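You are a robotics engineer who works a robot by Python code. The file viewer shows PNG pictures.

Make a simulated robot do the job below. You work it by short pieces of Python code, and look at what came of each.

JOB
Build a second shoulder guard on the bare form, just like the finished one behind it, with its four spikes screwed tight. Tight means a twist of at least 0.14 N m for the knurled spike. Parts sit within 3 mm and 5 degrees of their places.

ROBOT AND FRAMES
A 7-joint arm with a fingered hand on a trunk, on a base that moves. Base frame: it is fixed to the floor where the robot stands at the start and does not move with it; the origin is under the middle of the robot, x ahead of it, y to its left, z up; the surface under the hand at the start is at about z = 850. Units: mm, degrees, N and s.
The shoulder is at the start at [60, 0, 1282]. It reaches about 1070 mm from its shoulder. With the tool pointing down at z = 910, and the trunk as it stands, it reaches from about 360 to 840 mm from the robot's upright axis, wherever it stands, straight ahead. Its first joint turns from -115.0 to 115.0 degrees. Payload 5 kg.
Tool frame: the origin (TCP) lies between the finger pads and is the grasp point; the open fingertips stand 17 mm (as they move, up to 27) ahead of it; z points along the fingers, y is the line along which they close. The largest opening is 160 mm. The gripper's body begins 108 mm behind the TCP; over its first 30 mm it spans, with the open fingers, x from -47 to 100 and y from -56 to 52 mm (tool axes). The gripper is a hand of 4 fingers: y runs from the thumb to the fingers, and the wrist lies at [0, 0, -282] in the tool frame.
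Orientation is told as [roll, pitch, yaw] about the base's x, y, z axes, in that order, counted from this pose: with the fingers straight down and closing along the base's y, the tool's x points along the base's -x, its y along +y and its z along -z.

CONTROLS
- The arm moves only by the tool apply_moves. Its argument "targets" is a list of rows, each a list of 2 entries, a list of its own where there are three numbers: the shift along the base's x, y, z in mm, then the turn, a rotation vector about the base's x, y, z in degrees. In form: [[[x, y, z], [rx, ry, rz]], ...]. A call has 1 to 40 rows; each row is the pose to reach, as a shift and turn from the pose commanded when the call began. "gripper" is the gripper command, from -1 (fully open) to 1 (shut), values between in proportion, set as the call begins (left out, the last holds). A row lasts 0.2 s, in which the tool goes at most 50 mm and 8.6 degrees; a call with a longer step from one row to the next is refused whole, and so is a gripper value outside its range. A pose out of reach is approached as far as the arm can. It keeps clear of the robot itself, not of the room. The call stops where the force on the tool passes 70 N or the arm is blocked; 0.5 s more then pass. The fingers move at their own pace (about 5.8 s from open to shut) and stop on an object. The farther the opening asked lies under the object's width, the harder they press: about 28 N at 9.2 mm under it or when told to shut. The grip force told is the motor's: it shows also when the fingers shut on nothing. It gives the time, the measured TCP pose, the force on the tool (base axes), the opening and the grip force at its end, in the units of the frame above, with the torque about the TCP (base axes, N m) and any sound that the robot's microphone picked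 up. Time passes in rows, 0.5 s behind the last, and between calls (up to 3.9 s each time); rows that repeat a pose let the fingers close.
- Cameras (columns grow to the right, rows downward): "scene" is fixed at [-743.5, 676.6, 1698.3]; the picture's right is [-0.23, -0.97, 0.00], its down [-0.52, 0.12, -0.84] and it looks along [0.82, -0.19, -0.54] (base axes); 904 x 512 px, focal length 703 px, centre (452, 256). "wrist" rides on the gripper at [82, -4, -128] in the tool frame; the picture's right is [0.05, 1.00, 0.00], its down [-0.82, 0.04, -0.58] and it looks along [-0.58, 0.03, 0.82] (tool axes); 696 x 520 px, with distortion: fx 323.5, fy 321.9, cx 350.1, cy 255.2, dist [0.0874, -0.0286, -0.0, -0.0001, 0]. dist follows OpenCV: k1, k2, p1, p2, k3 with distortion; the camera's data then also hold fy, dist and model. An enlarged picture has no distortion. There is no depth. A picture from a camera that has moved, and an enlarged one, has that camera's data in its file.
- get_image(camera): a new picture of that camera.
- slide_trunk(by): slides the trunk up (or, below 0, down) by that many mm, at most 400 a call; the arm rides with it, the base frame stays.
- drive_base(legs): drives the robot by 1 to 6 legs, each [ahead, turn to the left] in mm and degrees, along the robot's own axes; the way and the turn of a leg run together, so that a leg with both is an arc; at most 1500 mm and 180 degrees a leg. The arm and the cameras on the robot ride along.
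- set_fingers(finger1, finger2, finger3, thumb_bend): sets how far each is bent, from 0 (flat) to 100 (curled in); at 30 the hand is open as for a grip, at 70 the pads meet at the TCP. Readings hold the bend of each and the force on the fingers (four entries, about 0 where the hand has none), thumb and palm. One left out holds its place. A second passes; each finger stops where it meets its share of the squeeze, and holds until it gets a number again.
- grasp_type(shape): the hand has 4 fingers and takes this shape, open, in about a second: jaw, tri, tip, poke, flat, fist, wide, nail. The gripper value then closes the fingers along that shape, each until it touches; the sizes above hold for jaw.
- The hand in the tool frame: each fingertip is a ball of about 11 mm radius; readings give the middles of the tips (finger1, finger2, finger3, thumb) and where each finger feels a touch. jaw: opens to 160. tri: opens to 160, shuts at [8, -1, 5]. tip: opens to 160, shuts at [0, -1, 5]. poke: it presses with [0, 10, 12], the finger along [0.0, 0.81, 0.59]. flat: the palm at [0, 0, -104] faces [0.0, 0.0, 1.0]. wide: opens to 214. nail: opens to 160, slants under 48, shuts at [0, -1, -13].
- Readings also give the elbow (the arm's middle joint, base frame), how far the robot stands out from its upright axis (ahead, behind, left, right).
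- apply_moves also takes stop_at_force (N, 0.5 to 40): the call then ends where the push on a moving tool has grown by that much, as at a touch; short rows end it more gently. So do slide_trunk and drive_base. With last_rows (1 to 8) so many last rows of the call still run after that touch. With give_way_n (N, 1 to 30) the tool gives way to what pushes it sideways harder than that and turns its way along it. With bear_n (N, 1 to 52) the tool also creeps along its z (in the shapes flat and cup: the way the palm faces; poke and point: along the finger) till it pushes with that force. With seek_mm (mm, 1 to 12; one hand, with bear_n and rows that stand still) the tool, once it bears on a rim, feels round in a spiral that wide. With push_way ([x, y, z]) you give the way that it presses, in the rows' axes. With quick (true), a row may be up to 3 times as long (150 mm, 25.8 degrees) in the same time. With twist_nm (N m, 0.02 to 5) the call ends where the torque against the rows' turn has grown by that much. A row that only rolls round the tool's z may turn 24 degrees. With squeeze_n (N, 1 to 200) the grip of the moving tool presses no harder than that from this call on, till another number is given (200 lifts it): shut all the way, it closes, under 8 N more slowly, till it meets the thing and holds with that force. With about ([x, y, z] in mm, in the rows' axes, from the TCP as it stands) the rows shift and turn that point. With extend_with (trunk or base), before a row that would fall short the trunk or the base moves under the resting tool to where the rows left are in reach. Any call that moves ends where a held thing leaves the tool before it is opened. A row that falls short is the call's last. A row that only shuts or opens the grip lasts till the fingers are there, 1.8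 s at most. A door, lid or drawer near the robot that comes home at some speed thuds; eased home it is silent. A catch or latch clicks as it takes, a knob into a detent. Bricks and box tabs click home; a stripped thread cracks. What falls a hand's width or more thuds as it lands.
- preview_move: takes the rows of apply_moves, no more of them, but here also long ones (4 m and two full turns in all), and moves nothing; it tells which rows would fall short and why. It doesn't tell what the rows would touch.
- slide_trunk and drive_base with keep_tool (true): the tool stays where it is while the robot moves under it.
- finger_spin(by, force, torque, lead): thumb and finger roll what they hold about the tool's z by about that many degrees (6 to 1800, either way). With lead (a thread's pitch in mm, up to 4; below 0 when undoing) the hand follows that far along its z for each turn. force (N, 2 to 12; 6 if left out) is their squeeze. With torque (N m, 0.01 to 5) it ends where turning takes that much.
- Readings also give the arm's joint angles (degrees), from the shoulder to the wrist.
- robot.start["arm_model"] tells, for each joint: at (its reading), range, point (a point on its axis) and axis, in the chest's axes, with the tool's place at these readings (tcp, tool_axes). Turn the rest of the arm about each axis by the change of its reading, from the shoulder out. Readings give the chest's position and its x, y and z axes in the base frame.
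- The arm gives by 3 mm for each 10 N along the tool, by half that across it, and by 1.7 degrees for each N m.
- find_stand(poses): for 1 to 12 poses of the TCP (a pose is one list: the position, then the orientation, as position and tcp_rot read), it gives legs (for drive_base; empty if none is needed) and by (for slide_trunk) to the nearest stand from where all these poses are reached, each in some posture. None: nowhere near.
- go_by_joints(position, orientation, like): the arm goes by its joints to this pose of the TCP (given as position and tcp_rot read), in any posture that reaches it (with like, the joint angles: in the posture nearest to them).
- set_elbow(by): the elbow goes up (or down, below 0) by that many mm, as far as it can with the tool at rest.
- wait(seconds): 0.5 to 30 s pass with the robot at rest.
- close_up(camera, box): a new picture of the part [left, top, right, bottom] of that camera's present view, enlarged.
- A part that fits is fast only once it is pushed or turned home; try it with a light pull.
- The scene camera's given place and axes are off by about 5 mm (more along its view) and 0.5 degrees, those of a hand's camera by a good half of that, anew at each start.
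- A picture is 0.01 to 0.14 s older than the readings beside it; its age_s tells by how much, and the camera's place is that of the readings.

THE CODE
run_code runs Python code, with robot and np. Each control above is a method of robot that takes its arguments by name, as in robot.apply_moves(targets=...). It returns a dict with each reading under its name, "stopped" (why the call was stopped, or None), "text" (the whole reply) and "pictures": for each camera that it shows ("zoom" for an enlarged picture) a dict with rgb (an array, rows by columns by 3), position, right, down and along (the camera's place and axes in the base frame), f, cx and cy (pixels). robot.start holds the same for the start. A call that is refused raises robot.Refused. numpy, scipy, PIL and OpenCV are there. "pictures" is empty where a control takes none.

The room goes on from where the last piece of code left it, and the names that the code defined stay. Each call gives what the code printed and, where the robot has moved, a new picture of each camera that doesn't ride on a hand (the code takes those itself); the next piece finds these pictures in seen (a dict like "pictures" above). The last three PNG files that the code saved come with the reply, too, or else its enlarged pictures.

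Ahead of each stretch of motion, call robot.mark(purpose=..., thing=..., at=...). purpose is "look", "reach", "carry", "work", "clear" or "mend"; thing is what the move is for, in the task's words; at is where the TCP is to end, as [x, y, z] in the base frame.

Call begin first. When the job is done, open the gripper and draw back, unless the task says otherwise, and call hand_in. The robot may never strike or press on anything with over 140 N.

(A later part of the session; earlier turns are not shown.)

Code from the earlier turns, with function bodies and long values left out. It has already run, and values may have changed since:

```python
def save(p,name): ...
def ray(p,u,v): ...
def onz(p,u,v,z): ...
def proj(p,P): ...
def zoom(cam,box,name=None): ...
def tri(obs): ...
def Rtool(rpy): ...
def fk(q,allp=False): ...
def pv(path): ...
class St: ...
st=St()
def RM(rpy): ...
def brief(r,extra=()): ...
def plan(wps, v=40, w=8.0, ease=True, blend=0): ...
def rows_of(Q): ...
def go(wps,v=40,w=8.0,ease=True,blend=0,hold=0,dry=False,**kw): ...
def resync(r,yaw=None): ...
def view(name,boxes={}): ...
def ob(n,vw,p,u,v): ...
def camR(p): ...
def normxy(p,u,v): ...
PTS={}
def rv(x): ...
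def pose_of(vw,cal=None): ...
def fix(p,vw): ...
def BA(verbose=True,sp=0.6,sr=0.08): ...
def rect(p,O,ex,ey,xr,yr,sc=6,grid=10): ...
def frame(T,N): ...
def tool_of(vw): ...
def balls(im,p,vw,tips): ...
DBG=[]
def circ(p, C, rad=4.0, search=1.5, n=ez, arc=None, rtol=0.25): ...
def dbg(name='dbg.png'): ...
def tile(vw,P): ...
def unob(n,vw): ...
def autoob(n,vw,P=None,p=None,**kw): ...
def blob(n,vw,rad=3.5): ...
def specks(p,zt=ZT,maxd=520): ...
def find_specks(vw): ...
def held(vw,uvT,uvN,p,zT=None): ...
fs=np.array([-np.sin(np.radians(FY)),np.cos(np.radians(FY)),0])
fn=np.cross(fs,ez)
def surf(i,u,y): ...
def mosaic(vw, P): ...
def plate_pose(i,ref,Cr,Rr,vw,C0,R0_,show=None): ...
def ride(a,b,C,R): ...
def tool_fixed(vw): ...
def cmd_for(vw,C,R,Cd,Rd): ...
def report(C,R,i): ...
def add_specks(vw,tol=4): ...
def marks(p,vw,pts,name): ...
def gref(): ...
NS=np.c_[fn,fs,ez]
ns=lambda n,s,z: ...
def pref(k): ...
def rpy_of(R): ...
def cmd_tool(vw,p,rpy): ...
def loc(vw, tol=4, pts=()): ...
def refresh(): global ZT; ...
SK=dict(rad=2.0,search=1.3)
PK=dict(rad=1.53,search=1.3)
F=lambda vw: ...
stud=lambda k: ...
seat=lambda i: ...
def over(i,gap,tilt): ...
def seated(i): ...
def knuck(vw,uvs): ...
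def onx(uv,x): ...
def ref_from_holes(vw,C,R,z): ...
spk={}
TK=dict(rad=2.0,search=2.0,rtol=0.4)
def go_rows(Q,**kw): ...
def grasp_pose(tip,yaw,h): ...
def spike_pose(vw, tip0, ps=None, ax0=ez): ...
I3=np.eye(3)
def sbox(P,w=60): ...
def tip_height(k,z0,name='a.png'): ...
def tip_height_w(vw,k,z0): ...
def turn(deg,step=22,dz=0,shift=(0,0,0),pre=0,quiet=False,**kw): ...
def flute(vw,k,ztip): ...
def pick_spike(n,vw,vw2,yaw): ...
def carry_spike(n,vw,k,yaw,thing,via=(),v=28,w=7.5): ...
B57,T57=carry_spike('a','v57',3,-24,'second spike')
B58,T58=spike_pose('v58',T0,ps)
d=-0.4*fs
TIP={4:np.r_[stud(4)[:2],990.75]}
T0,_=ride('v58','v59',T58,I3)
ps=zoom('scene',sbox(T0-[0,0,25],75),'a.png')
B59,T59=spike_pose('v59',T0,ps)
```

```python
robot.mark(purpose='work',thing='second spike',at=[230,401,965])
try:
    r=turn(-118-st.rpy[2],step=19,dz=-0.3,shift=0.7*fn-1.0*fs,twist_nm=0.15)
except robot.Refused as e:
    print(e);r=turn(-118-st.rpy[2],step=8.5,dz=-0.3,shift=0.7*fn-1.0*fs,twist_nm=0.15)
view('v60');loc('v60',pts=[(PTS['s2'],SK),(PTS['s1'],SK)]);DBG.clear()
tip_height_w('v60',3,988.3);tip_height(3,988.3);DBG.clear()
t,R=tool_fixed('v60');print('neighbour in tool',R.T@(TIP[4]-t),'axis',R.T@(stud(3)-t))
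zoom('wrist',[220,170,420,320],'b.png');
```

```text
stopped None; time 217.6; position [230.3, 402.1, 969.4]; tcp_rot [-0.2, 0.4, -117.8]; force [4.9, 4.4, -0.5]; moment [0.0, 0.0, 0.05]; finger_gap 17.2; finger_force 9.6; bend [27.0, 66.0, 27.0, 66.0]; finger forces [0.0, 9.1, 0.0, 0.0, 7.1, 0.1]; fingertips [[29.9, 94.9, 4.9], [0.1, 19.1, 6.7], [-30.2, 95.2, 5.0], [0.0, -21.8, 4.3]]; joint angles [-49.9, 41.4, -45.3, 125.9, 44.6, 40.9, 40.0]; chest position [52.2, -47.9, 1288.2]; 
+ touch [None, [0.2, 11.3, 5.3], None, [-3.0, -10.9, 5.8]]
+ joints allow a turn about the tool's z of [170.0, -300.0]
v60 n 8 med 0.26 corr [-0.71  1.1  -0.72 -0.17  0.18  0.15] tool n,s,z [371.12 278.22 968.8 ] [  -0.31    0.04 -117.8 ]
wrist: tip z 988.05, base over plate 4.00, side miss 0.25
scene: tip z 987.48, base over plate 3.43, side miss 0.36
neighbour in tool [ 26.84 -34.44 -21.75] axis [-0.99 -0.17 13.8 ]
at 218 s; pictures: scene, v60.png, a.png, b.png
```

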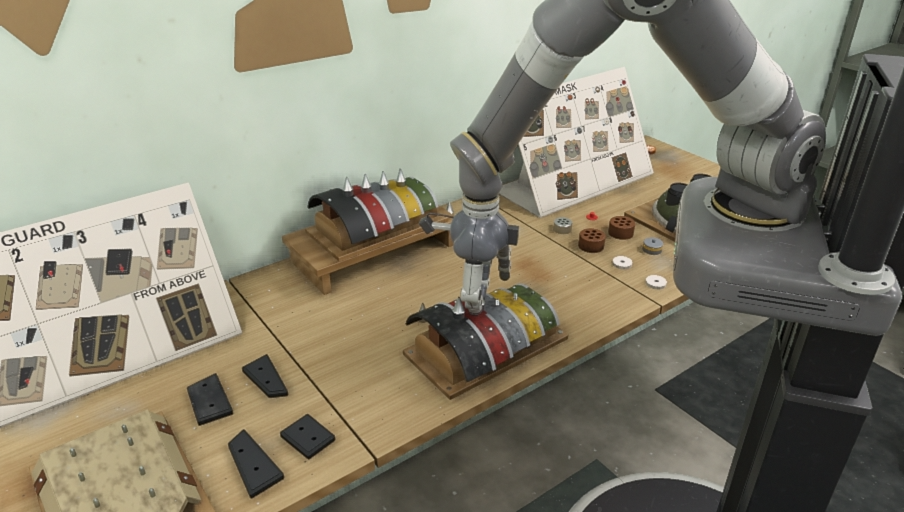

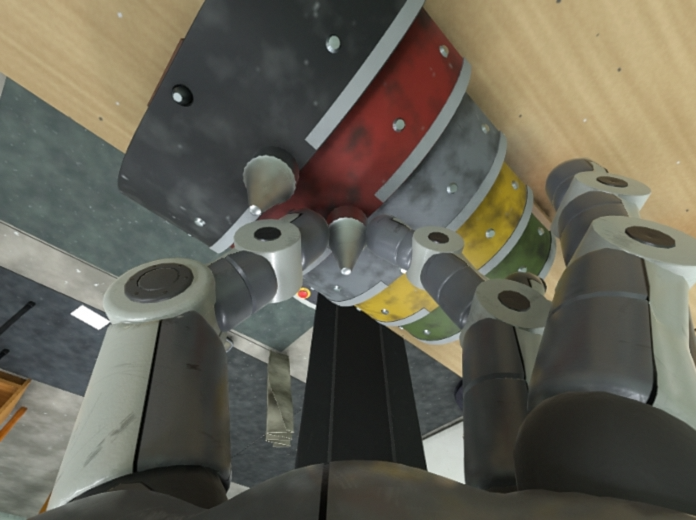

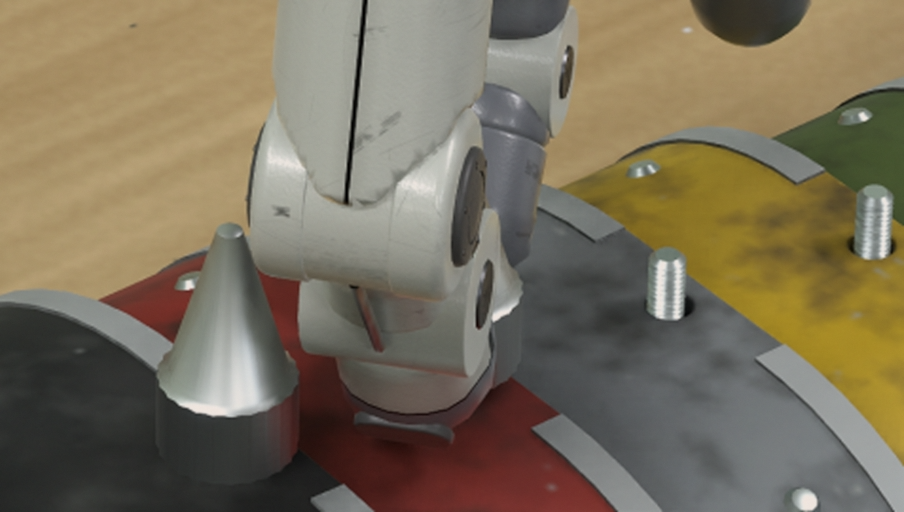

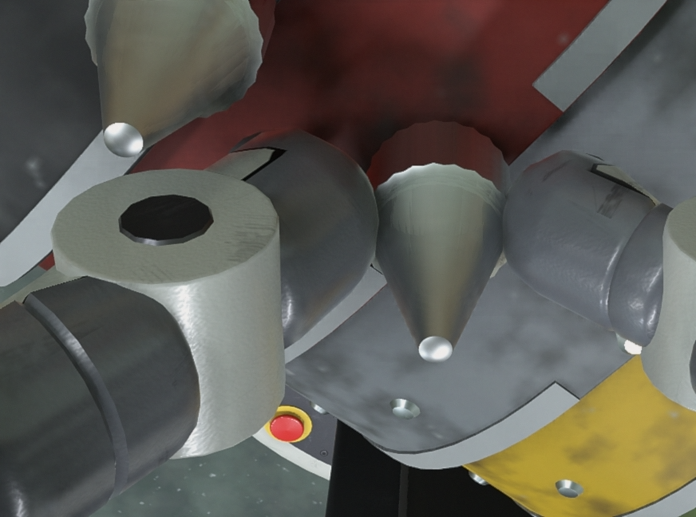

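```python
def stroke(a=-15,b=-120,shift=(0,0,0),dz=None,step=21,twist=0.12,sq=9):
    r=turn(a-st.rpy[2],step=22,shift=shift,pre=1,gripper=0.66,quiet=True)
    if r['stopped']: return r
    return turn(b-st.rpy[2],step=step,dz=(b-a)/360 if dz is None else dz,pre=0,lead_in=True,gripper=1,squeeze_n=sq,twist_nm=twist,quiet=True)
def turn(deg,step=22,dz=0,shift=(0,0,0),pre=0,quiet=False,lead_in=False,**kw):
    n=int(np.ceil(abs(deg)/step-1e-6));sh=np.array(shift,float)+[0,0,dz]
    rows=[[[0.,0,0],[0,0,0.]]]*(1 if pre or lead_in else 0)+[[[float(x) for x in sh*(i+1)/n],[0,0,float(deg*(i+1)/n)]] for i in range(n)]
    r=robot.apply_moves(targets=rows,**kw)
    if r['stopped'] is None:
        y=st.rpy[2]+deg;st.p=st.p+sh;st.rpy=np.r_[st.rpy[:2],y]
    else: resync(r,st.rpy[2]+deg/2)
    st.last=r
    if quiet and r['stopped'] is None and not any('sound' in k or 'heard' in k for k in r): print('t',r['time'],r['position'],r['tcp_rot'][2],'F',r['force'],'Mz',r['moment'][2],'gap',r['finger_gap'],r['finger forces'])
    else: brief(r)
    return r
total=93
for i in range(3):
    r=stroke()
    if r['stopped']: break
    total+=105
view('v61');loc('v61',pts=[(PTS['pinH'],PK),(TIP[4],TK)]);DBG.clear()
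tip_height_w('v61',3,988.6-total/360);DBG.clear();print(total,'expected',988.6-total/360)
t,R=tool_fixed('v61');print('axis-tool',(stud(3)-t)@NS)
```

```text
t 220.7 [231.6, 400.7, 969.1] -14.5 F [-0.2, -0.1, 0.0] Mz -0.02 gap 26.3 [0.0, 0.0, 0.0, 0.0, 0.0, 0.1]
t 223.0 [232.5, 400.6, 968.4] -120.2 F [1.1, 1.0, 0.8] Mz 0.06 gap 16.2 [0.0, 7.9, 0.0, 0.1, 6.5, 0.1]
t 225.5 [229.5, 400.4, 968.0] -14.4 F [0.4, 0.2, 0.1] Mz 0.01 gap 27.2 [0.1, 0.0, 0.1, 0.1, 0.0, 0.1]
t 227.8 [229.8, 400.1, 967.8] -120.1 F [2.9, -0.7, 0.6] Mz 0.03 gap 16.0 [0.0, 8.9, 0.0, 0.0, 6.9, 0.0]
t 230.1 [230.7, 401.3, 967.9] -14.5 F [0.3, 0.0, 0.3] Mz -0.01 gap 27.1 [0.0, 0.0, 0.0, 0.0, 0.1, 0.0]
t 232.4 [231.7, 401.7, 968.6] -120.1 F [1.8, 0.0, 0.7] Mz 0.04 gap 17.1 [0.0, 7.9, 0.0, 0.1, 6.4, 0.1]
v61 n 9 med 0.39 corr [-0.98 -0.54  0.38 -0.08 -0.1  -0.09] tool n,s,z [369.96 278.06 968.42] [  -0.21   -0.25 -120.3 ]
wrist: tip z 987.38, base over plate 3.34, side miss 0.23
408 expected 987.4666666666667
axis-tool [  0.25  -0.27 -13.42]
at 232 s; pictures: scene, v61.png
```

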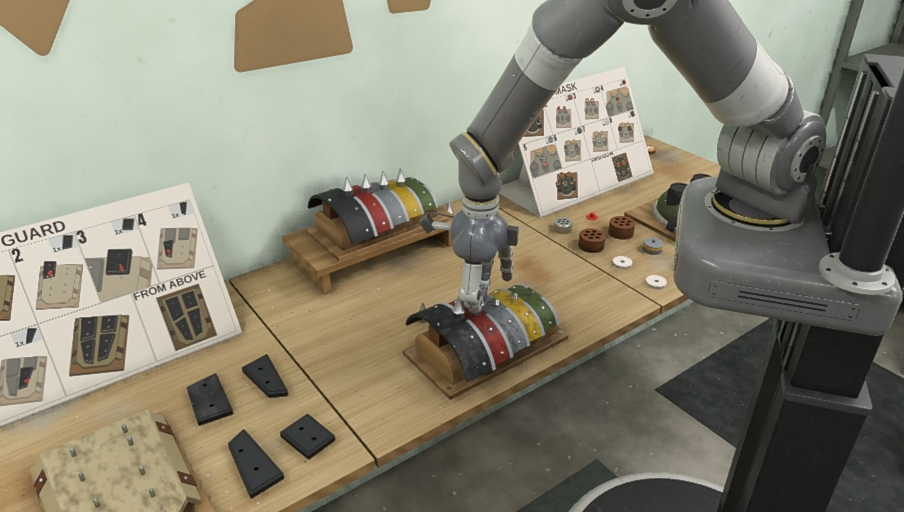

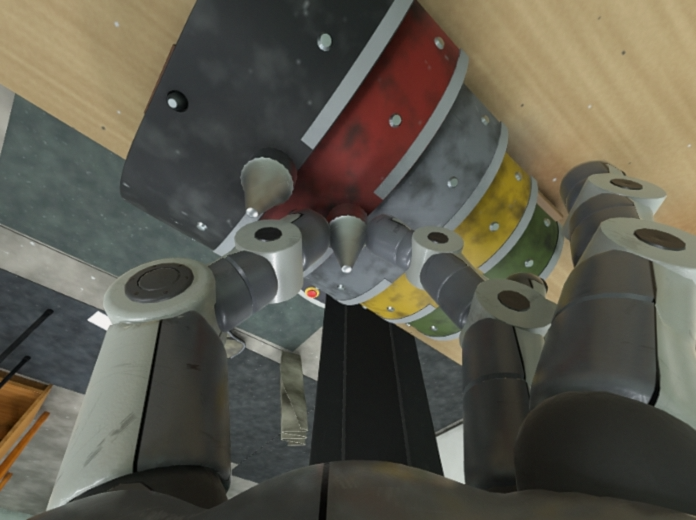

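```python
for i in range(9):
    r=stroke()
    if r['stopped']: break
    total+=105
view('v62');loc('v62',pts=[(PTS['pinH'],PK),(TIP[4],TK)]);DBG.clear()
tip_height_w('v62',3,988.6-total/360);DBG.clear();print(total,'expected',988.6-total/360)
t,R=tool_fixed('v62');print('axis-tool',(stud(3)-t)@NS)
```

```text
t 234.7 [229.4, 401.1, 967.4] -14.5 F [-0.1, 0.4, 0.6] Mz 0.01 gap 26.9 [0.1, 0.1, 0.1, 0.0, 0.0, 0.0]
t 237.0 [232.1, 401.4, 968.7] -120.5 F [2.8, 1.2, 0.1] Mz 0.01 gap 19.7 [0.0, 6.5, 0.0, 0.0, 4.7, 0.1]
t 239.3 [229.2, 401.4, 967.8] -14.5 F [-0.6, 0.1, 0.1] Mz 0.04 gap 27.0 [0.1, 0.0, 0.0, 0.0, 0.0, 0.0]
t 241.6 [231.2, 401.5, 967.6] -120.4 F [1.9, 0.5, 1.1] Mz 0.01 gap 18.3 [0.0, 8.8, 0.1, 0.0, 7.2, 0.1]
t 243.8 [230.5, 401.3, 967.7] -14.4 F [-0.4, 0.7, -0.1] Mz 0.0 gap 27.1 [0.1, 0.1, 0.0, 0.0, 0.1, 0.1]
t 246.2 [231.1, 401.9, 966.5] -120.2 F [2.7, 1.0, 0.7] Mz -0.01 gap 18.2 [0.1, 8.4, 0.0, 0.0, 6.3, 0.1]
t 248.4 [230.3, 401.8, 967.5] -14.2 F [-0.5, -0.2, 0.4] Mz -0.01 gap 26.1 [0.0, 0.1, 0.0, 0.0, 0.0, 0.0]
t 250.7 [232.2, 400.7, 966.5] -120.2 F [2.4, -0.8, 0.6] Mz 0.03 gap 14.3 [0.0, 9.4, 0.0, 0.1, 6.5, 0.0]
t 253.0 [229.5, 402.5, 966.4] -14.3 F [0.2, 0.7, 0.2] Mz -0.01 gap 26.4 [0.0, 0.0, 0.1, 0.0, 0.1, 0.0]
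t 255.3 [231.1, 400.7, 967.1] -120.0 F [1.1, 0.4, 0.1] Mz 0.01 gap 16.8 [0.0, 7.4, 0.0, 0.1, 6.3, 0.1]
t 257.7 [230.4, 402.0, 967.9] -14.5 F [-0.3, 0.2, -0.7] Mz 0.01 gap 27.4 [0.1, 0.0, 0.1, 0.1, 0.0, 0.0]
t 259.9 [230.4, 401.7, 967.0] -120.6 F [2.7, 1.7, 0.1] Mz 0.03 gap 17.7 [0.0, 8.9, 0.0, 0.1, 6.5, 0.0]
t 262.2 [229.5, 400.5, 966.2] -14.5 F [-0.1, -0.5, -0.9] Mz 0.01 gap 25.7 [0.0, 0.0, 0.1, 0.0, 0.1, 0.0]
t 264.6 [231.0, 400.6, 966.2] -120.3 F [0.7, -0.9, 0.6] Mz 0.02 gap 17.5 [0.0, 7.9, 0.2, 0.0, 6.5, 0.1]
t 266.9 [229.4, 402.2, 967.6] -14.2 F [0.4, 0.2, 0.4] Mz -0.03 gap 27.2 [0.0, 0.1, 0.2, 0.0, 0.1, 0.1]
t 269.1 [231.7, 400.7, 966.2] -120.3 F [1.7, 1.7, 0.4] Mz 0.06 gap 15.6 [0.1, 8.1, 0.0, 0.0, 7.4, 0.1]
t 271.6 [229.5, 400.8, 966.0] -14.3 F [-0.5, 0.0, 0.5] Mz -0.05 gap 26.2 [0.1, 0.0, 0.0, 0.0, 0.0, 0.0]
t 273.9 [231.8, 401.7, 966.2] -120.1 F [2.4, -0.4, -0.5] Mz 0.04 gap 19.1 [0.0, 7.9, 0.0, 0.0, 5.3, 0.1]
v62 n 8 med 0.36 corr [-0.06  1.26  0.62 -0.06 -0.07  0.12] tool n,s,z [370.7  278.45 965.56] [  -0.11    0.11 -120.11]
wrist: tip z 984.83, base over plate 0.79, side miss 0.23
1353 expected 984.8416666666667
axis-tool [ -0.5   -0.66 -10.55]
at 274 s; pictures: scene, v62.png
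```

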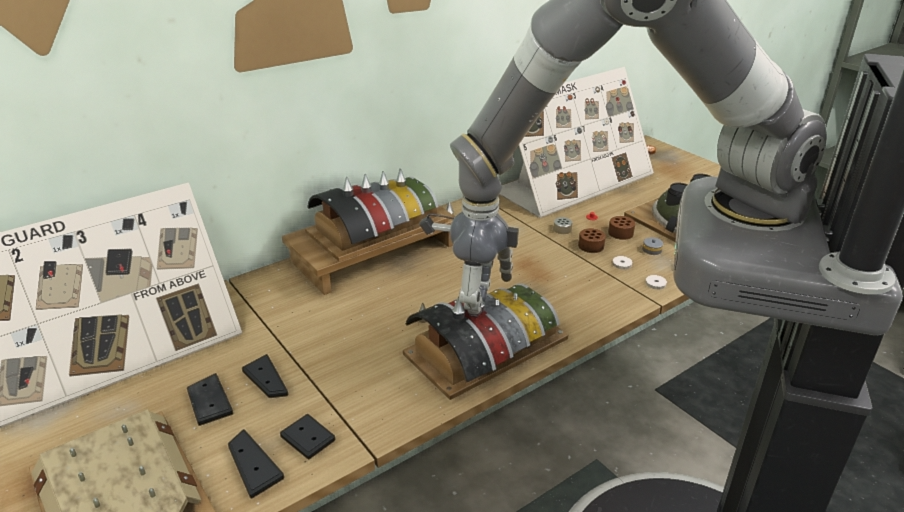

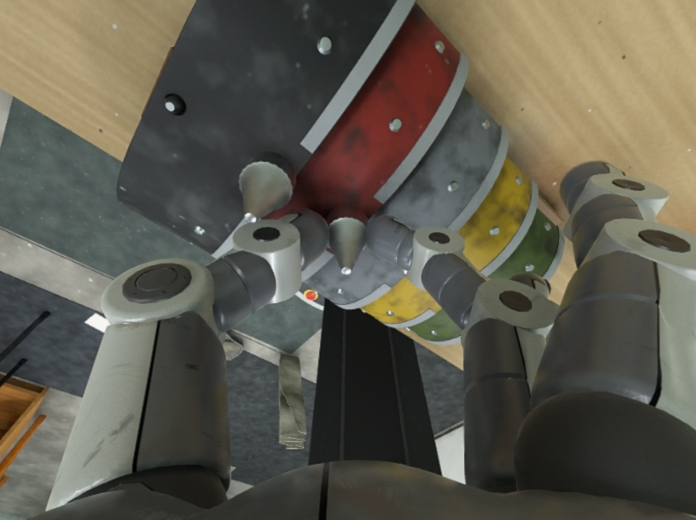

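```python
def tighten(n=3):
    global total
    for i in range(n):
        r=stroke(dz=0,step=8,twist=0.22,sq=16)
        if r['stopped']: total+=-15-st.rpy[2];break
        total+=105
        if r['moment'][2]>0.12: break
    print('total',total);return r
r=tighten(2)
view('v63');loc('v63',pts=[(PTS['pinH'],PK),(TIP[4],TK)]);DBG.clear()
tip_height_w('v63',3,984.55);DBG.clear();flute('v63',3,984.5);zoom('wrist',[250,150,450,300],'b.png');
```

```text
t 276.2 [230.0, 401.4, 966.0] -14.4 F [0.3, 0.5, -0.2] Mz -0.06 gap 27.1 [0.1, 0.0, 0.0, 0.0, 0.0, 0.1]
t 280.2 [231.2, 401.0, 966.9] -119.9 F [3.3, 1.4, 0.6] Mz 0.03 gap 16.5 [0.1, 15.3, 0.0, 0.0, 13.4, 0.1]
t 282.8 [229.6, 402.1, 965.0] -14.3 F [0.7, -0.6, 0.4] Mz -0.02 gap 26.0 [0.0, 0.0, 0.0, 0.0, 0.0, 0.1]
stopped stopped in row 15: the torque grew by the amount asked; the commanded pose is now the measured one; time 287.2; position [229.6, 402.0, 964.8]; tcp_rot [-0.1, 0.0, -119.0]; force [0.9, -0.3, -0.6]; moment [0.02, 0.01, 0.25]; finger_gap 16.0; finger_force 15.9; bend [26.0, 66.0, 23.0, 66.0]; finger forces [0.1, 17.6, 0.0, 0.1, 16.3, 0.0]; fingertips [[30.3, 95.1, 4.8], [-0.7, 17.7, 5.8], [-30.2, 99.2, 3.6], [0.2, -18.8, 2.5]]; joint angles [-50.9, 42.6, -46.2, 125.9, 46.0, 41.5, 40.0]; chest position [51.5, -50.2, 1287.7]; 
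+ touch [None, [-1.3, 11.4, 6.0], None, [1.2, -10.3, 5.6]]
+ joints allow a turn about the tool's z of [160.0, -310.0]
+ stopped in row 15 the torque grew by the amount asked; the commanded pose is now the measured one
total 1562.0
v63 n 8 med 0.11 corr [ 0.57  0.04  0.5  -0.08 -0.   -0.18] tool n,s,z [369.22 277.77 965.01] [   0.04    0.07 -119.1 ]
wrist: tip z 984.50, base over plate 0.45, side miss 0.05
v63 flutes 23 amp 0.054 phase (mod 15) 3.7
at 287 s; pictures: scene, v63.png, b.png
```

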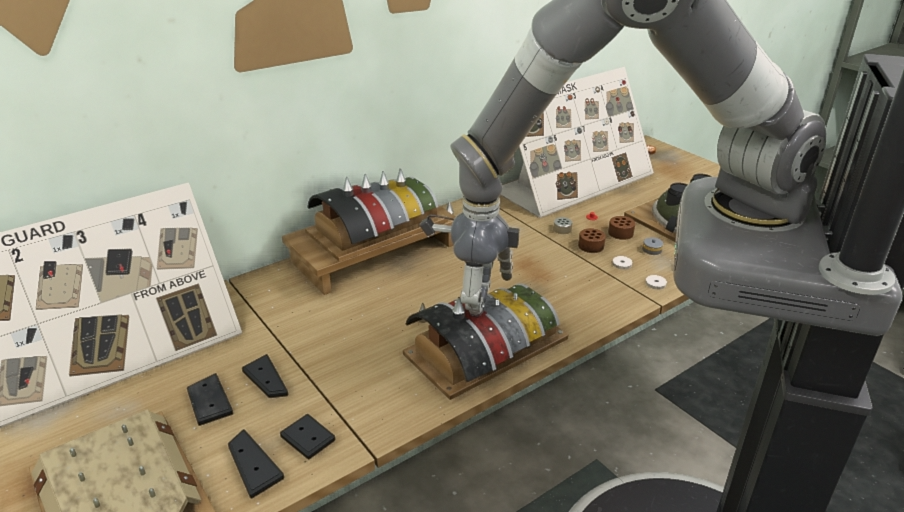

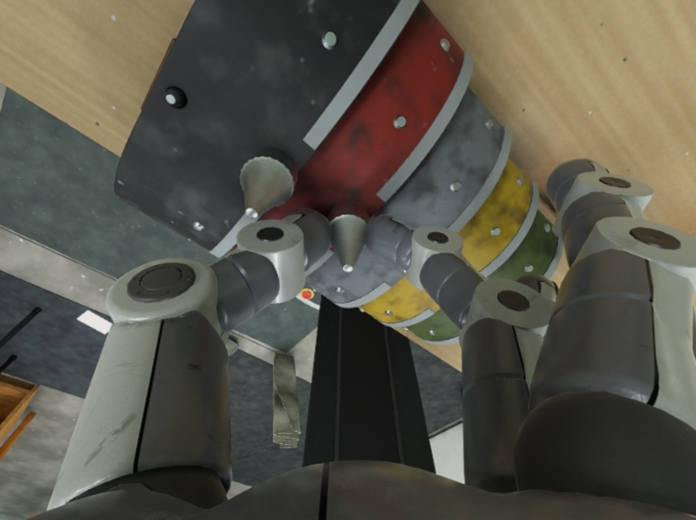

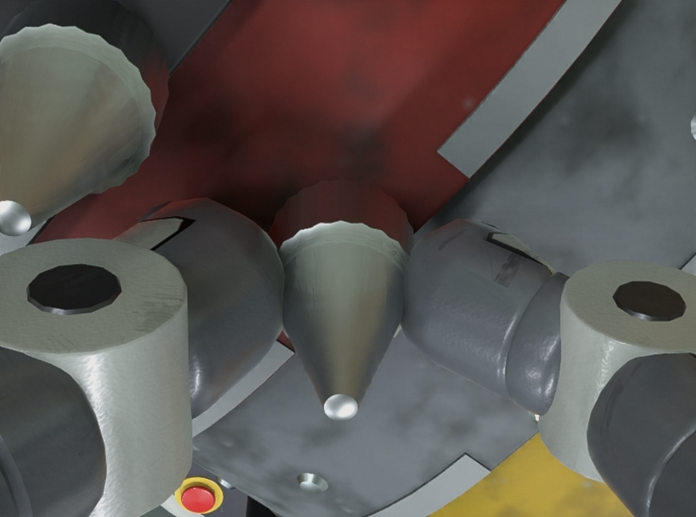

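```python
def leave(thing,z=1022):
    robot.mark(purpose='clear',thing=thing,at=[float(st.p[0]),float(st.p[1]),z])
    Q=[np.r_[st.p,st.rpy]]+list(plan([(np.r_[st.p[:2],z],st.rpy+[0,0,2])],v=25))
    return go_rows(Q,gripper=0.63,squeeze_n=9)
TIP[3]=np.r_[stud(3)[:2],984.52]
leave('second spike')
b=spk['b'];robot.mark(purpose='reach',thing='third spike',at=[float(b[0]),float(b[1]),868])
wp=[([b[0],b[1],1010],[0,0,-145]),([b[0],b[1],915],[0,0,-145])]
Q=go(wp,v=30,blend=30,dry=True)
assert 'every row' in robot.preview_move(targets=rows_of(Q))['text']
r=go(wp,v=30,blend=30,gripper=0.45)
```

```text
cmd [ 229.6  402.  1022. ] [  -0.1    0.  -117. ]
stopped None; time 289.5; position [228.9, 401.7, 1022.1]; tcp_rot [0.0, 0.5, -117.5]; force [0.1, 0.2, 0.0]; moment [0.0, 0.0, 0.01]; finger_gap 29.1; finger_force 0.0; bend [2.0, 62.0, 1.0, 62.0]; finger forces [0.1, 0.0, 0.0, 0.0, 0.1, 0.0]; fingertips [[30.2, 124.2, -14.9], [0.3, 26.1, 7.1], [-30.0, 123.6, -15.1], [0.0, -26.8, 3.9]]; joint angles [-56.9, 36.2, -53.5, 126.4, 35.4, 46.5, 44.4]; chest position [51.4, -50.1, 1287.7]; 
+ joints allow a turn about the tool's z of [180.0, -300.0]
10 every row is in reach
fingertips at the last pose, as now bent (base frame): [[446.0, 394.0, 931.0], [366.0, 457.0, 909.0], [397.0, 359.0, 931.0], [336.0, 501.0, 912.0]]
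cmd [350.33 479.87 915.  ] [   0.    0. -145.]
stopped None; time 292.0; position [351.9, 478.3, 918.4]; tcp_rot [0.4, 0.1, -145.5]; force [1.4, -0.5, -0.3]; moment [0.01, -0.05, -0.03]; finger_gap 42.9; finger_force 0.0; bend [2.0, 59.0, 1.0, 59.0]; finger forces [0.0, 0.0, 0.0, 0.0, 0.0, 0.0]; fingertips [[30.2, 124.2, -14.9], [0.3, 31.4, 7.1], [-30.2, 125.6, -14.6], [-0.7, -34.1, 4.6]]; joint angles [-37.5, 61.3, -48.1, 101.8, 46.6, 55.5, 58.4]; chest position [51.3, -50.1, 1287.4]; 
+ joints allow a turn about the tool's z of [130.0, -310.0]
at 292 s; pictures: scene
```

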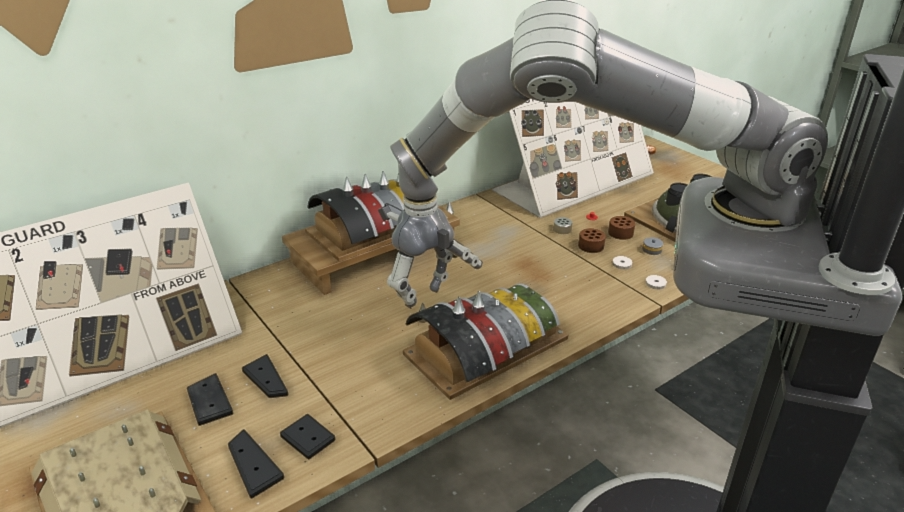

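```python
view('v64');loc('v64');p=tile('v64',spk['b']);uv,_=circ(p,spk['b'],**TK);e=onz(p,*uv,spk['b'][2])-spk['b'];print('moved',e);dbg()
assert np.linalg.norm(e)<1 and r['stopped'] is None
r=pick_spike('b','v64','v65',-145)
```

```text
v64 n 13 med 0.13 corr [ 0.84 -0.29  0.05 -0.04  0.04 -0.  ] tool n,s,z [511.06 301.51 916.65] [   0.4     0.03 -145.65]
moved [0.06 0.03 0.  ]
cmd [349.   481.48 868.06] [  -0.4    -0.02 -144.35]
stopped None; time 293.6; position [349.5, 481.6, 869.4]; tcp_rot [-0.3, 0.1, -144.7]; force [-0.1, 0.0, 1.5]; moment [-0.04, -0.02, 0.01]; finger_gap 42.8; finger_force 0.0; bend [2.0, 59.0, 1.0, 59.0]; finger forces [0.0, 0.6, 0.0, 0.0, 0.1, 0.1]; fingertips [[30.2, 124.2, -14.9], [0.3, 31.4, 7.1], [-30.2, 125.6, -14.6], [-0.7, -34.1, 4.6]]; joint angles [-34.9, 65.6, -43.9, 99.8, 51.8, 51.5, 56.4]; chest position [51.3, -50.3, 1287.4]; 
+ touch [None, [-2.5, 31.6, 19.5], None, None]
+ joints allow a turn about the tool's z of [130.0, -310.0]
v65 n 7 med 0.18 corr [ 0.41 -0.32 -0.43  0.1  -0.03 -0.02] tool n,s,z [509.61 305.05 868.69] [  -0.33    0.11 -144.76]
tip in tool [  0.55   0.77 -19.39] height 20.48522569528427
cmd [350.35 480.52 867.78] [  -0.4    -0.02 -144.35]
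stopped None; time 295.5; position [352.4, 479.8, 870.4]; tcp_rot [-0.4, 0.1, -144.8]; force [-0.7, 0.4, 0.3]; moment [0.03, 0.0, -0.02]; finger_gap 18.1; finger_force 8.8; bend [12.0, 67.0, 13.0, 65.0]; finger forces [0.1, 7.6, 0.0, 0.1, 7.8, 0.0]; fingertips [[30.3, 112.3, -5.1], [0.1, 17.0, 6.2], [-29.6, 111.0, -3.7], [-0.2, -22.8, 4.3]]; joint angles [-34.5, 65.5, -43.9, 99.9, 51.9, 51.5, 56.0]; chest position [51.4, -50.2, 1287.3]; 
+ mean force [0.48, -0.06, 0.11]
+ touch [None, [-2.2, 9.0, 6.1], None, [-0.9, -12.7, 5.6]]
+ joints allow a turn about the tool's z of [130.0, -310.0]
at 295 s; pictures: scene, v64.png, dbg.png, v65.png
```

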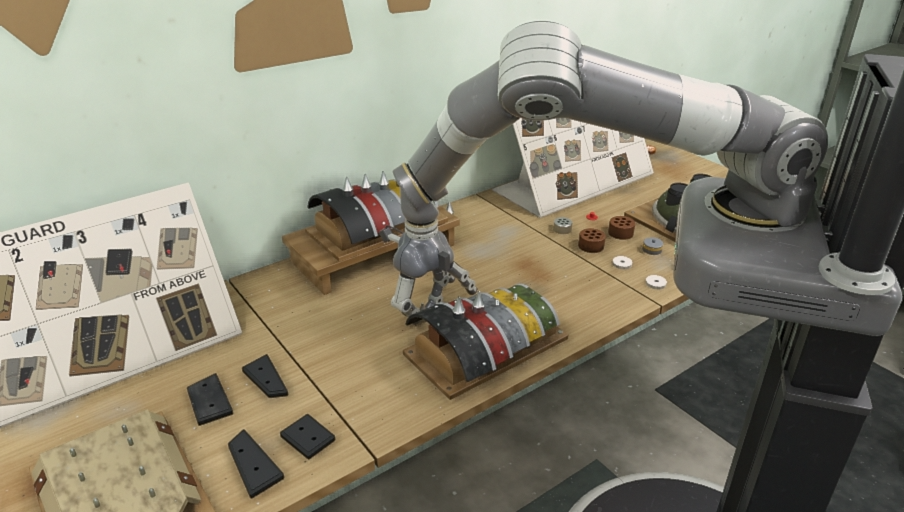

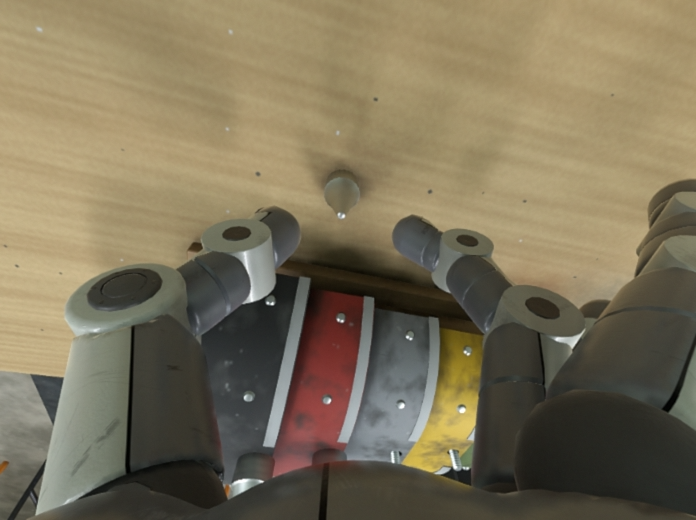

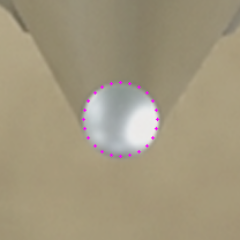

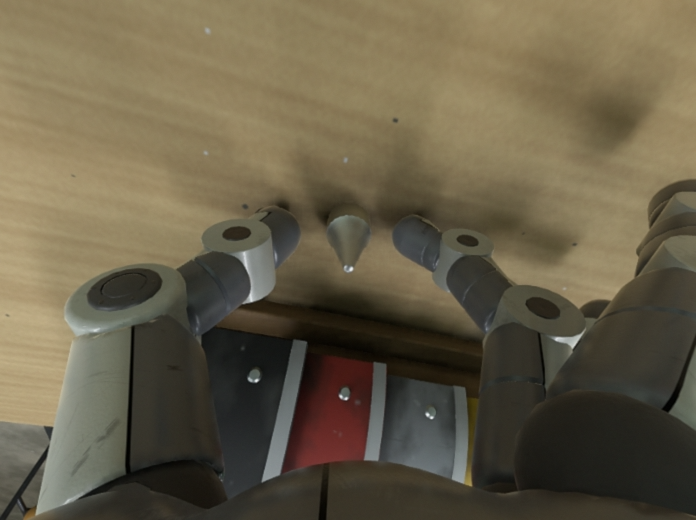

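```python
B66,T66=carry_spike('b','v66',2,-24,'third spike',via=[(np.r_[st.p[:2],965],st.rpy),(ns(470,275,1018),[0,0,-85])])
```

```text
v66 n 8 med 0.34 corr [ 0.66 -0.59 -0.54 -0.02 -0.06 -0.08] tool n,s,z [511.39 302.69 868.59] [  -0.37    0.1  -144.78]
base [510.18 303.8  848.62] lean n,s deg [-0.61  2.45] rim r 10.96 | in hand base [-0.98 -1.2  19.97] tip [ -0.96  -3.21 -19.78]
(array([247.16, 363.43, 974.06]), array([  0.,   0., -24.]))
22 every row is in reach
fingertips at the last pose, as now bent (base frame): [[267.0, 476.0, 980.0], [255.0, 378.0, 969.0], [321.0, 451.0, 979.0], [238.0, 341.0, 971.0]]
cmd [247.16 363.43 974.06] [  0.   0. -24.]
stopped None; time 300.5; position [248.2, 360.6, 974.8]; tcp_rot [0.0, 0.2, -24.5]; force [-0.4, 0.6, -0.2]; moment [0.03, -0.02, 0.02]; finger_gap 16.4; finger_force 9.3; bend [27.0, 67.0, 27.0, 65.0]; finger forces [0.1, 8.6, 0.0, 0.0, 8.8, 0.1]; fingertips [[29.5, 94.5, 4.7], [-0.3, 16.6, 6.3], [-29.6, 93.8, 4.7], [0.5, -22.0, 4.7]]; joint angles [-26.0, 30.1, -22.3, 131.0, 22.3, 27.1, -33.8]; chest position [51.5, -50.5, 1287.8]; 
+ touch [None, [-1.5, 11.1, 7.2], None, [0.1, -11.4, 6.6]]
+ joints allow a turn about the tool's z of [260.0, -210.0]
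at 301 s; pictures: scene, v66.png, dbg.png
```

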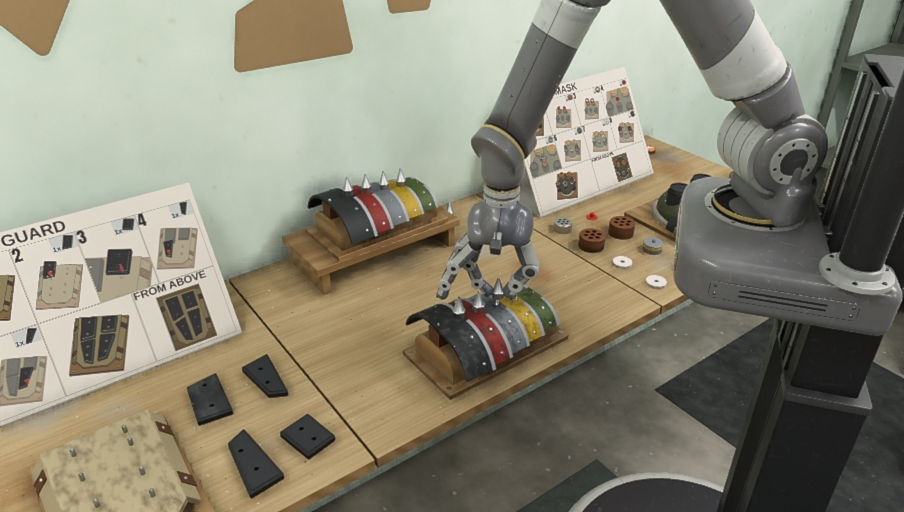

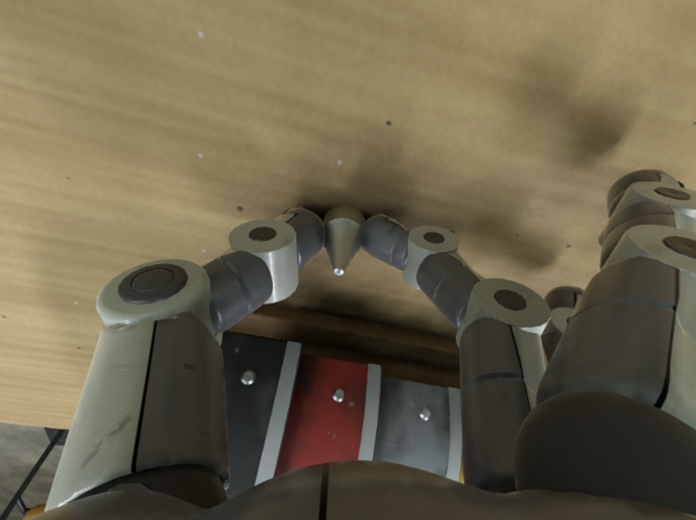

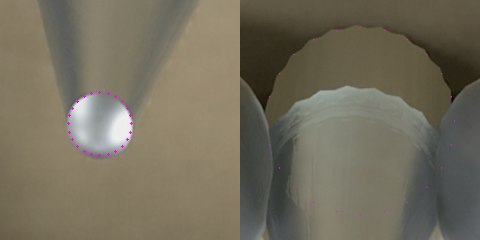

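```python
view('v67');loc('v67',pts=[(PTS['pinH'],PK),(TIP[4],TK),(TIP[3],TK)])
T0,_=ride('v66','v67',T66,I3);ps=zoom('scene',sbox(T0-[0,0,25],75),'a.png')
B67,T67=spike_pose('v67',T0,ps);dbg();print('off',(B67-stud(2))@NS)
```

```text
v67 n 27 med 0.23 corr [ 0.72  0.86  0.27 -0.11  0.04 -0.04] tool n,s,z [371.9  233.26 973.7 ] [ -0.03   0.05 -24.47]
tip tri [0.09, 0.09] dz -0.12
base [371.71 232.07 953.56] lean n,s deg [0.19 0.33] rim r 10.78 | in hand base [-0.77 -0.94 20.14] tip [ -0.66  -0.71 -19.66]
off [ 1.48 -1.71  4.66]
at 301 s; pictures: v67.png, a.png, dbg.png
```

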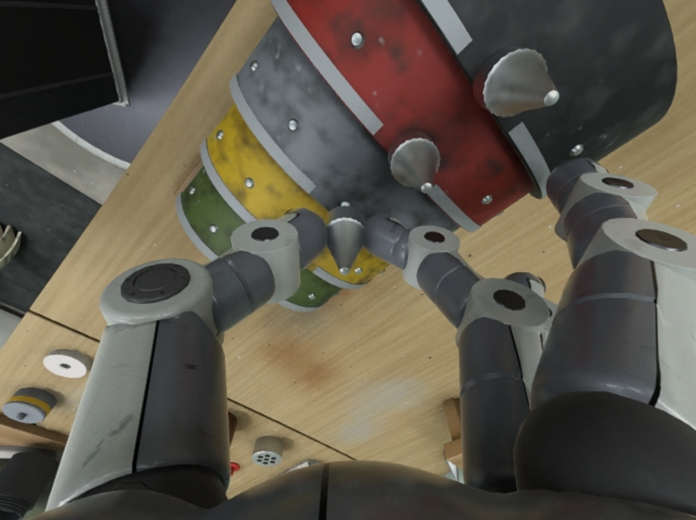

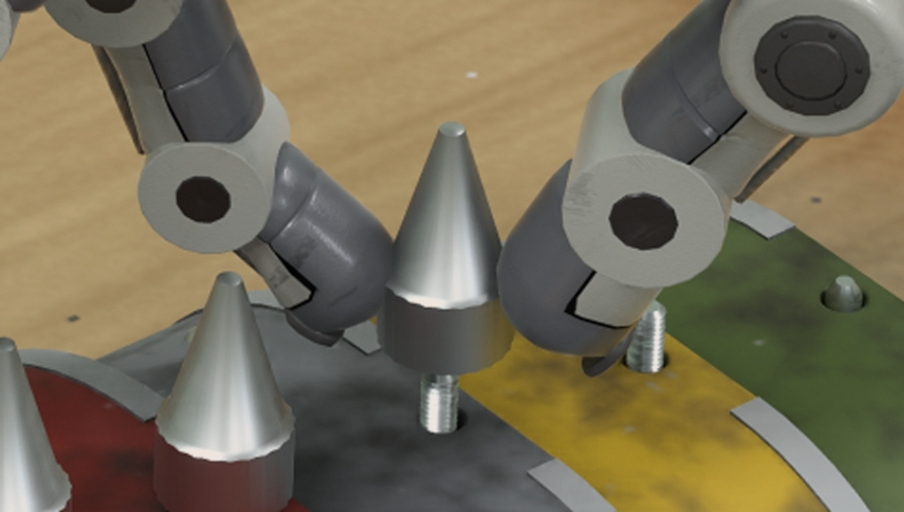

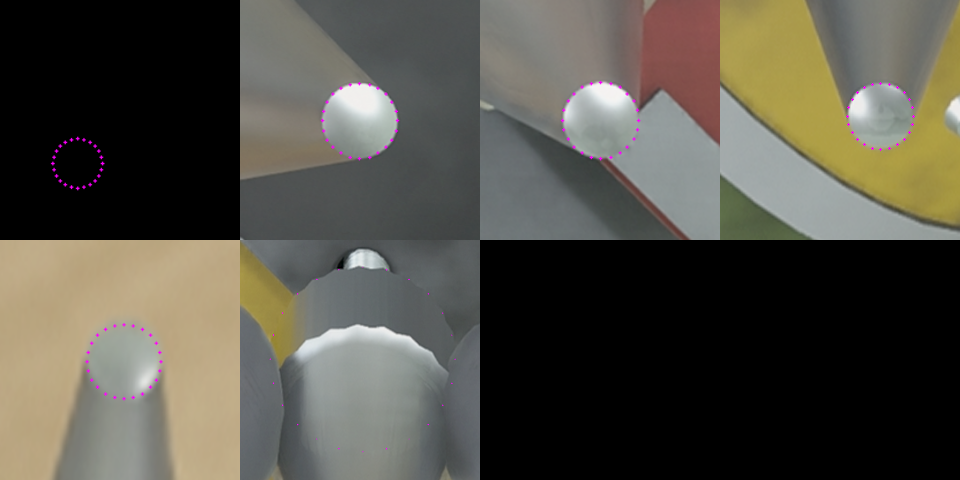

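```python
def set_on(k,vw0,B,T,names,pts):
    vw=vw0
    off=(B-stud(k))
    if np.linalg.norm(off[:2])>1.0:
        d=-off;d[2]=1.5-off[2];go([(st.p+d,st.rpy)],v=2,ease=False,hold=1)
        vw=names[0];view(vw);loc(vw,pts=pts);T0,_=ride(vw0,vw,T,I3)
        B,T=spike_pose(vw,T0,zoom('scene',sbox(T0-[0,0,25],75)));off=B-stud(k);print('off',off@NS);DBG.clear()
        if np.linalg.norm(off[:2])>1.2: return vw,B,T
    d=-0.6*off;d[2]=0
    go([(st.p+d+[0,0,-max(0.3,off[2]-2)],st.rpy),(st.p+d+[0,0,-off[2]-9],st.rpy)],v=1.2,ease=False,stop_at_force=2.5)
    v2=names[1];view(v2);loc(v2,pts=pts);DBG.clear();T0,_=ride(vw,v2,T,I3)
    B,T=spike_pose(v2,T0,zoom('scene',sbox(T0-[0,0,25],75),'a.png'));dbg();print('off',(B-stud(k))@NS)
    t,R=tool_fixed(v2);print('axis-tool',(stud(k)-t)@NS)
    return v2,B,T
vw,B69,T69=set_on(2,'v67',B67,T67,('v68','v69'),[(TIP[4],TK),(TIP[3],TK)])
```

```text
cmd [245.14 364.42 970.89] [  0.   0. -24.]
stopped None; time 301.3; position [245.8, 362.6, 970.2]; tcp_rot [0.0, 0.1, -24.5]; force [-0.3, 0.8, -0.5]; moment [-0.03, 0.0, 0.02]; finger_gap 16.4; finger_force 9.2; bend [27.0, 67.0, 27.0, 65.0]; finger forces [0.0, 8.6, 0.0, 0.0, 8.8, 0.0]; fingertips [[29.5, 94.5, 4.7], [-0.3, 16.6, 6.3], [-29.6, 93.8, 4.7], [0.5, -22.0, 4.7]]; joint angles [-26.1, 30.7, -21.9, 130.8, 22.7, 26.7, -33.5]; chest position [51.3, -50.2, 1287.8]; 
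+ touch [None, [-2.4, 9.7, 7.0], None, [-0.3, -11.8, 6.2]]
+ joints allow a turn about the tool's z of [260.0, -210.0]
v68 n 24 med 0.25 corr [ 1.41 -0.93  0.05 -0.1  -0.01 -0.09] tool n,s,z [370.66 236.35 970.18] [ -0.04   0.05 -24.49]
tip tri [0.06, 0.06] dz -0.06
base [370.55 235.04 949.98] lean n,s deg [0.14 0.45] rim r 10.87 | in hand base [-0.91 -0.96 20.2 ] tip [ -0.71  -0.7  -19.6 ]
off [0.32 1.27 1.08]
at 301 s; pictures: scene, v68.png
```

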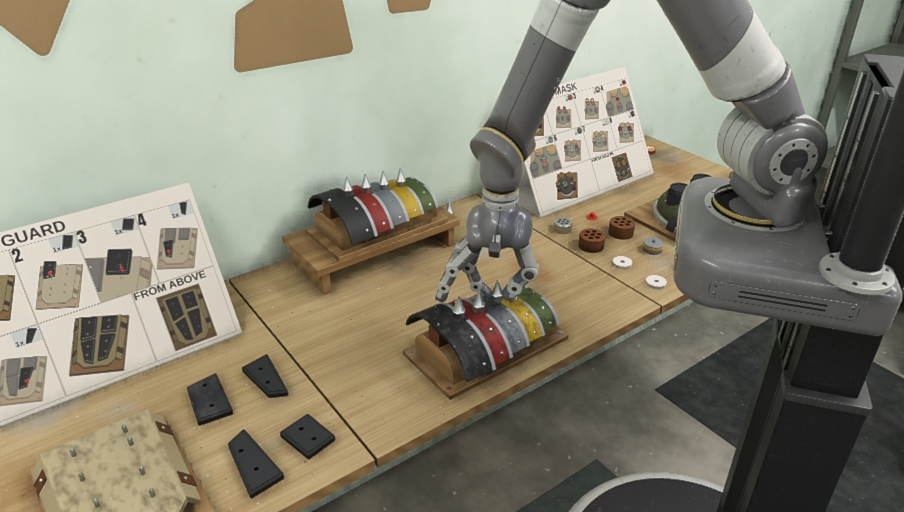

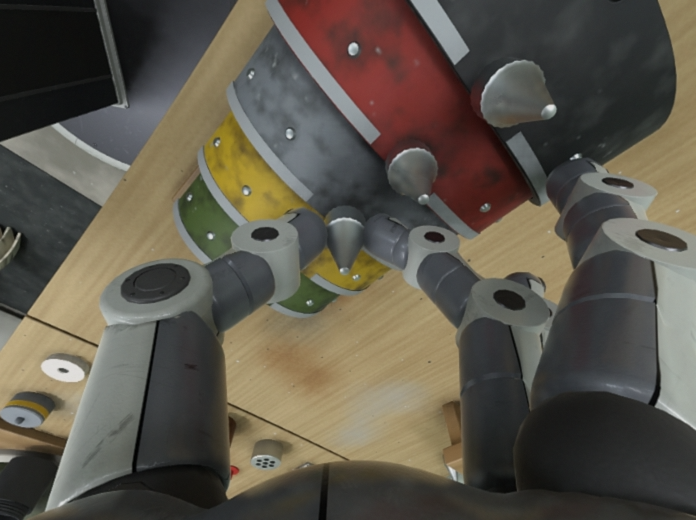

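```python
d=-1.0*fs-0.2*fn
r=go([(st.p+d+[0,0,-0.3],st.rpy),(st.p+d+[0,0,-10],st.rpy)],v=1.1,ease=False,stop_at_force=2.5)
PT=[(TIP[4],TK),(TIP[3],TK)]
view('v69');loc('v69',pts=PT);DBG.clear();T0,_=ride('v68','v69',T69,I3)
B69,T69=spike_pose('v69',T0,zoom('scene',sbox(T0-[0,0,25],75),'a.png'));dbg();print('off',(B69-stud(2))@NS)
t,R=tool_fixed('v69');print('axis-tool',(stud(2)-t)@NS)
```

```text
cmd [247.8 362.  964.3] [  0.    0.2 -24.5]
stopped stopped in row 10: the force on the tool changed by as much as was asked; the commanded pose now lies on the row's line, as far along as the tool got; time 303.8; position [247.8, 362.0, 964.3]; tcp_rot [0.0, 0.2, -24.5]; force [0.5, -0.3, -0.5]; moment [-0.01, 0.01, 0.02]; finger_gap 16.5; finger_force 8.4; bend [27.0, 67.0, 27.0, 65.0]; finger forces [0.0, 8.4, 0.1, 0.1, 9.2, 0.0]; fingertips [[29.5, 94.5, 4.7], [0.0, 17.2, 5.9], [-29.6, 93.8, 4.7], [0.5, -22.0, 4.7]]; joint angles [-25.0, 31.7, -20.7, 130.8, 23.8, 25.4, -34.0]; chest position [51.5, -50.3, 1287.7]; 
+ touch [None, [-2.3, 8.7, 6.3], None, [-0.2, -11.8, 5.7]]
+ joints allow a turn about the tool's z of [260.0, -210.0]
+ stopped in row 10 the force on the tool changed by as much as was asked; the commanded pose now lies on the row's line, as far along as the tool got
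v69 n 22 med 0.24 corr [ 0.74  0.08 -0.86 -0.06 -0.02 -0.08] tool n,s,z [370.32 235.55 962.64] [ -0.02   0.07 -24.52]
tip tri [0.02, 0.02] dz 0.05
base [370.11 233.99 942.49] lean n,s deg [ 0.15 -0.11] rim r 10.87 | in hand base [-1.04 -1.2  20.16] tip [ -1.12  -1.19 -19.64]
off [-0.12  0.21 -6.41]
axis-tool [ -0.09  -1.78 -13.74]
at 304 s; pictures: scene, v69.png, a.png, dbg.png
```

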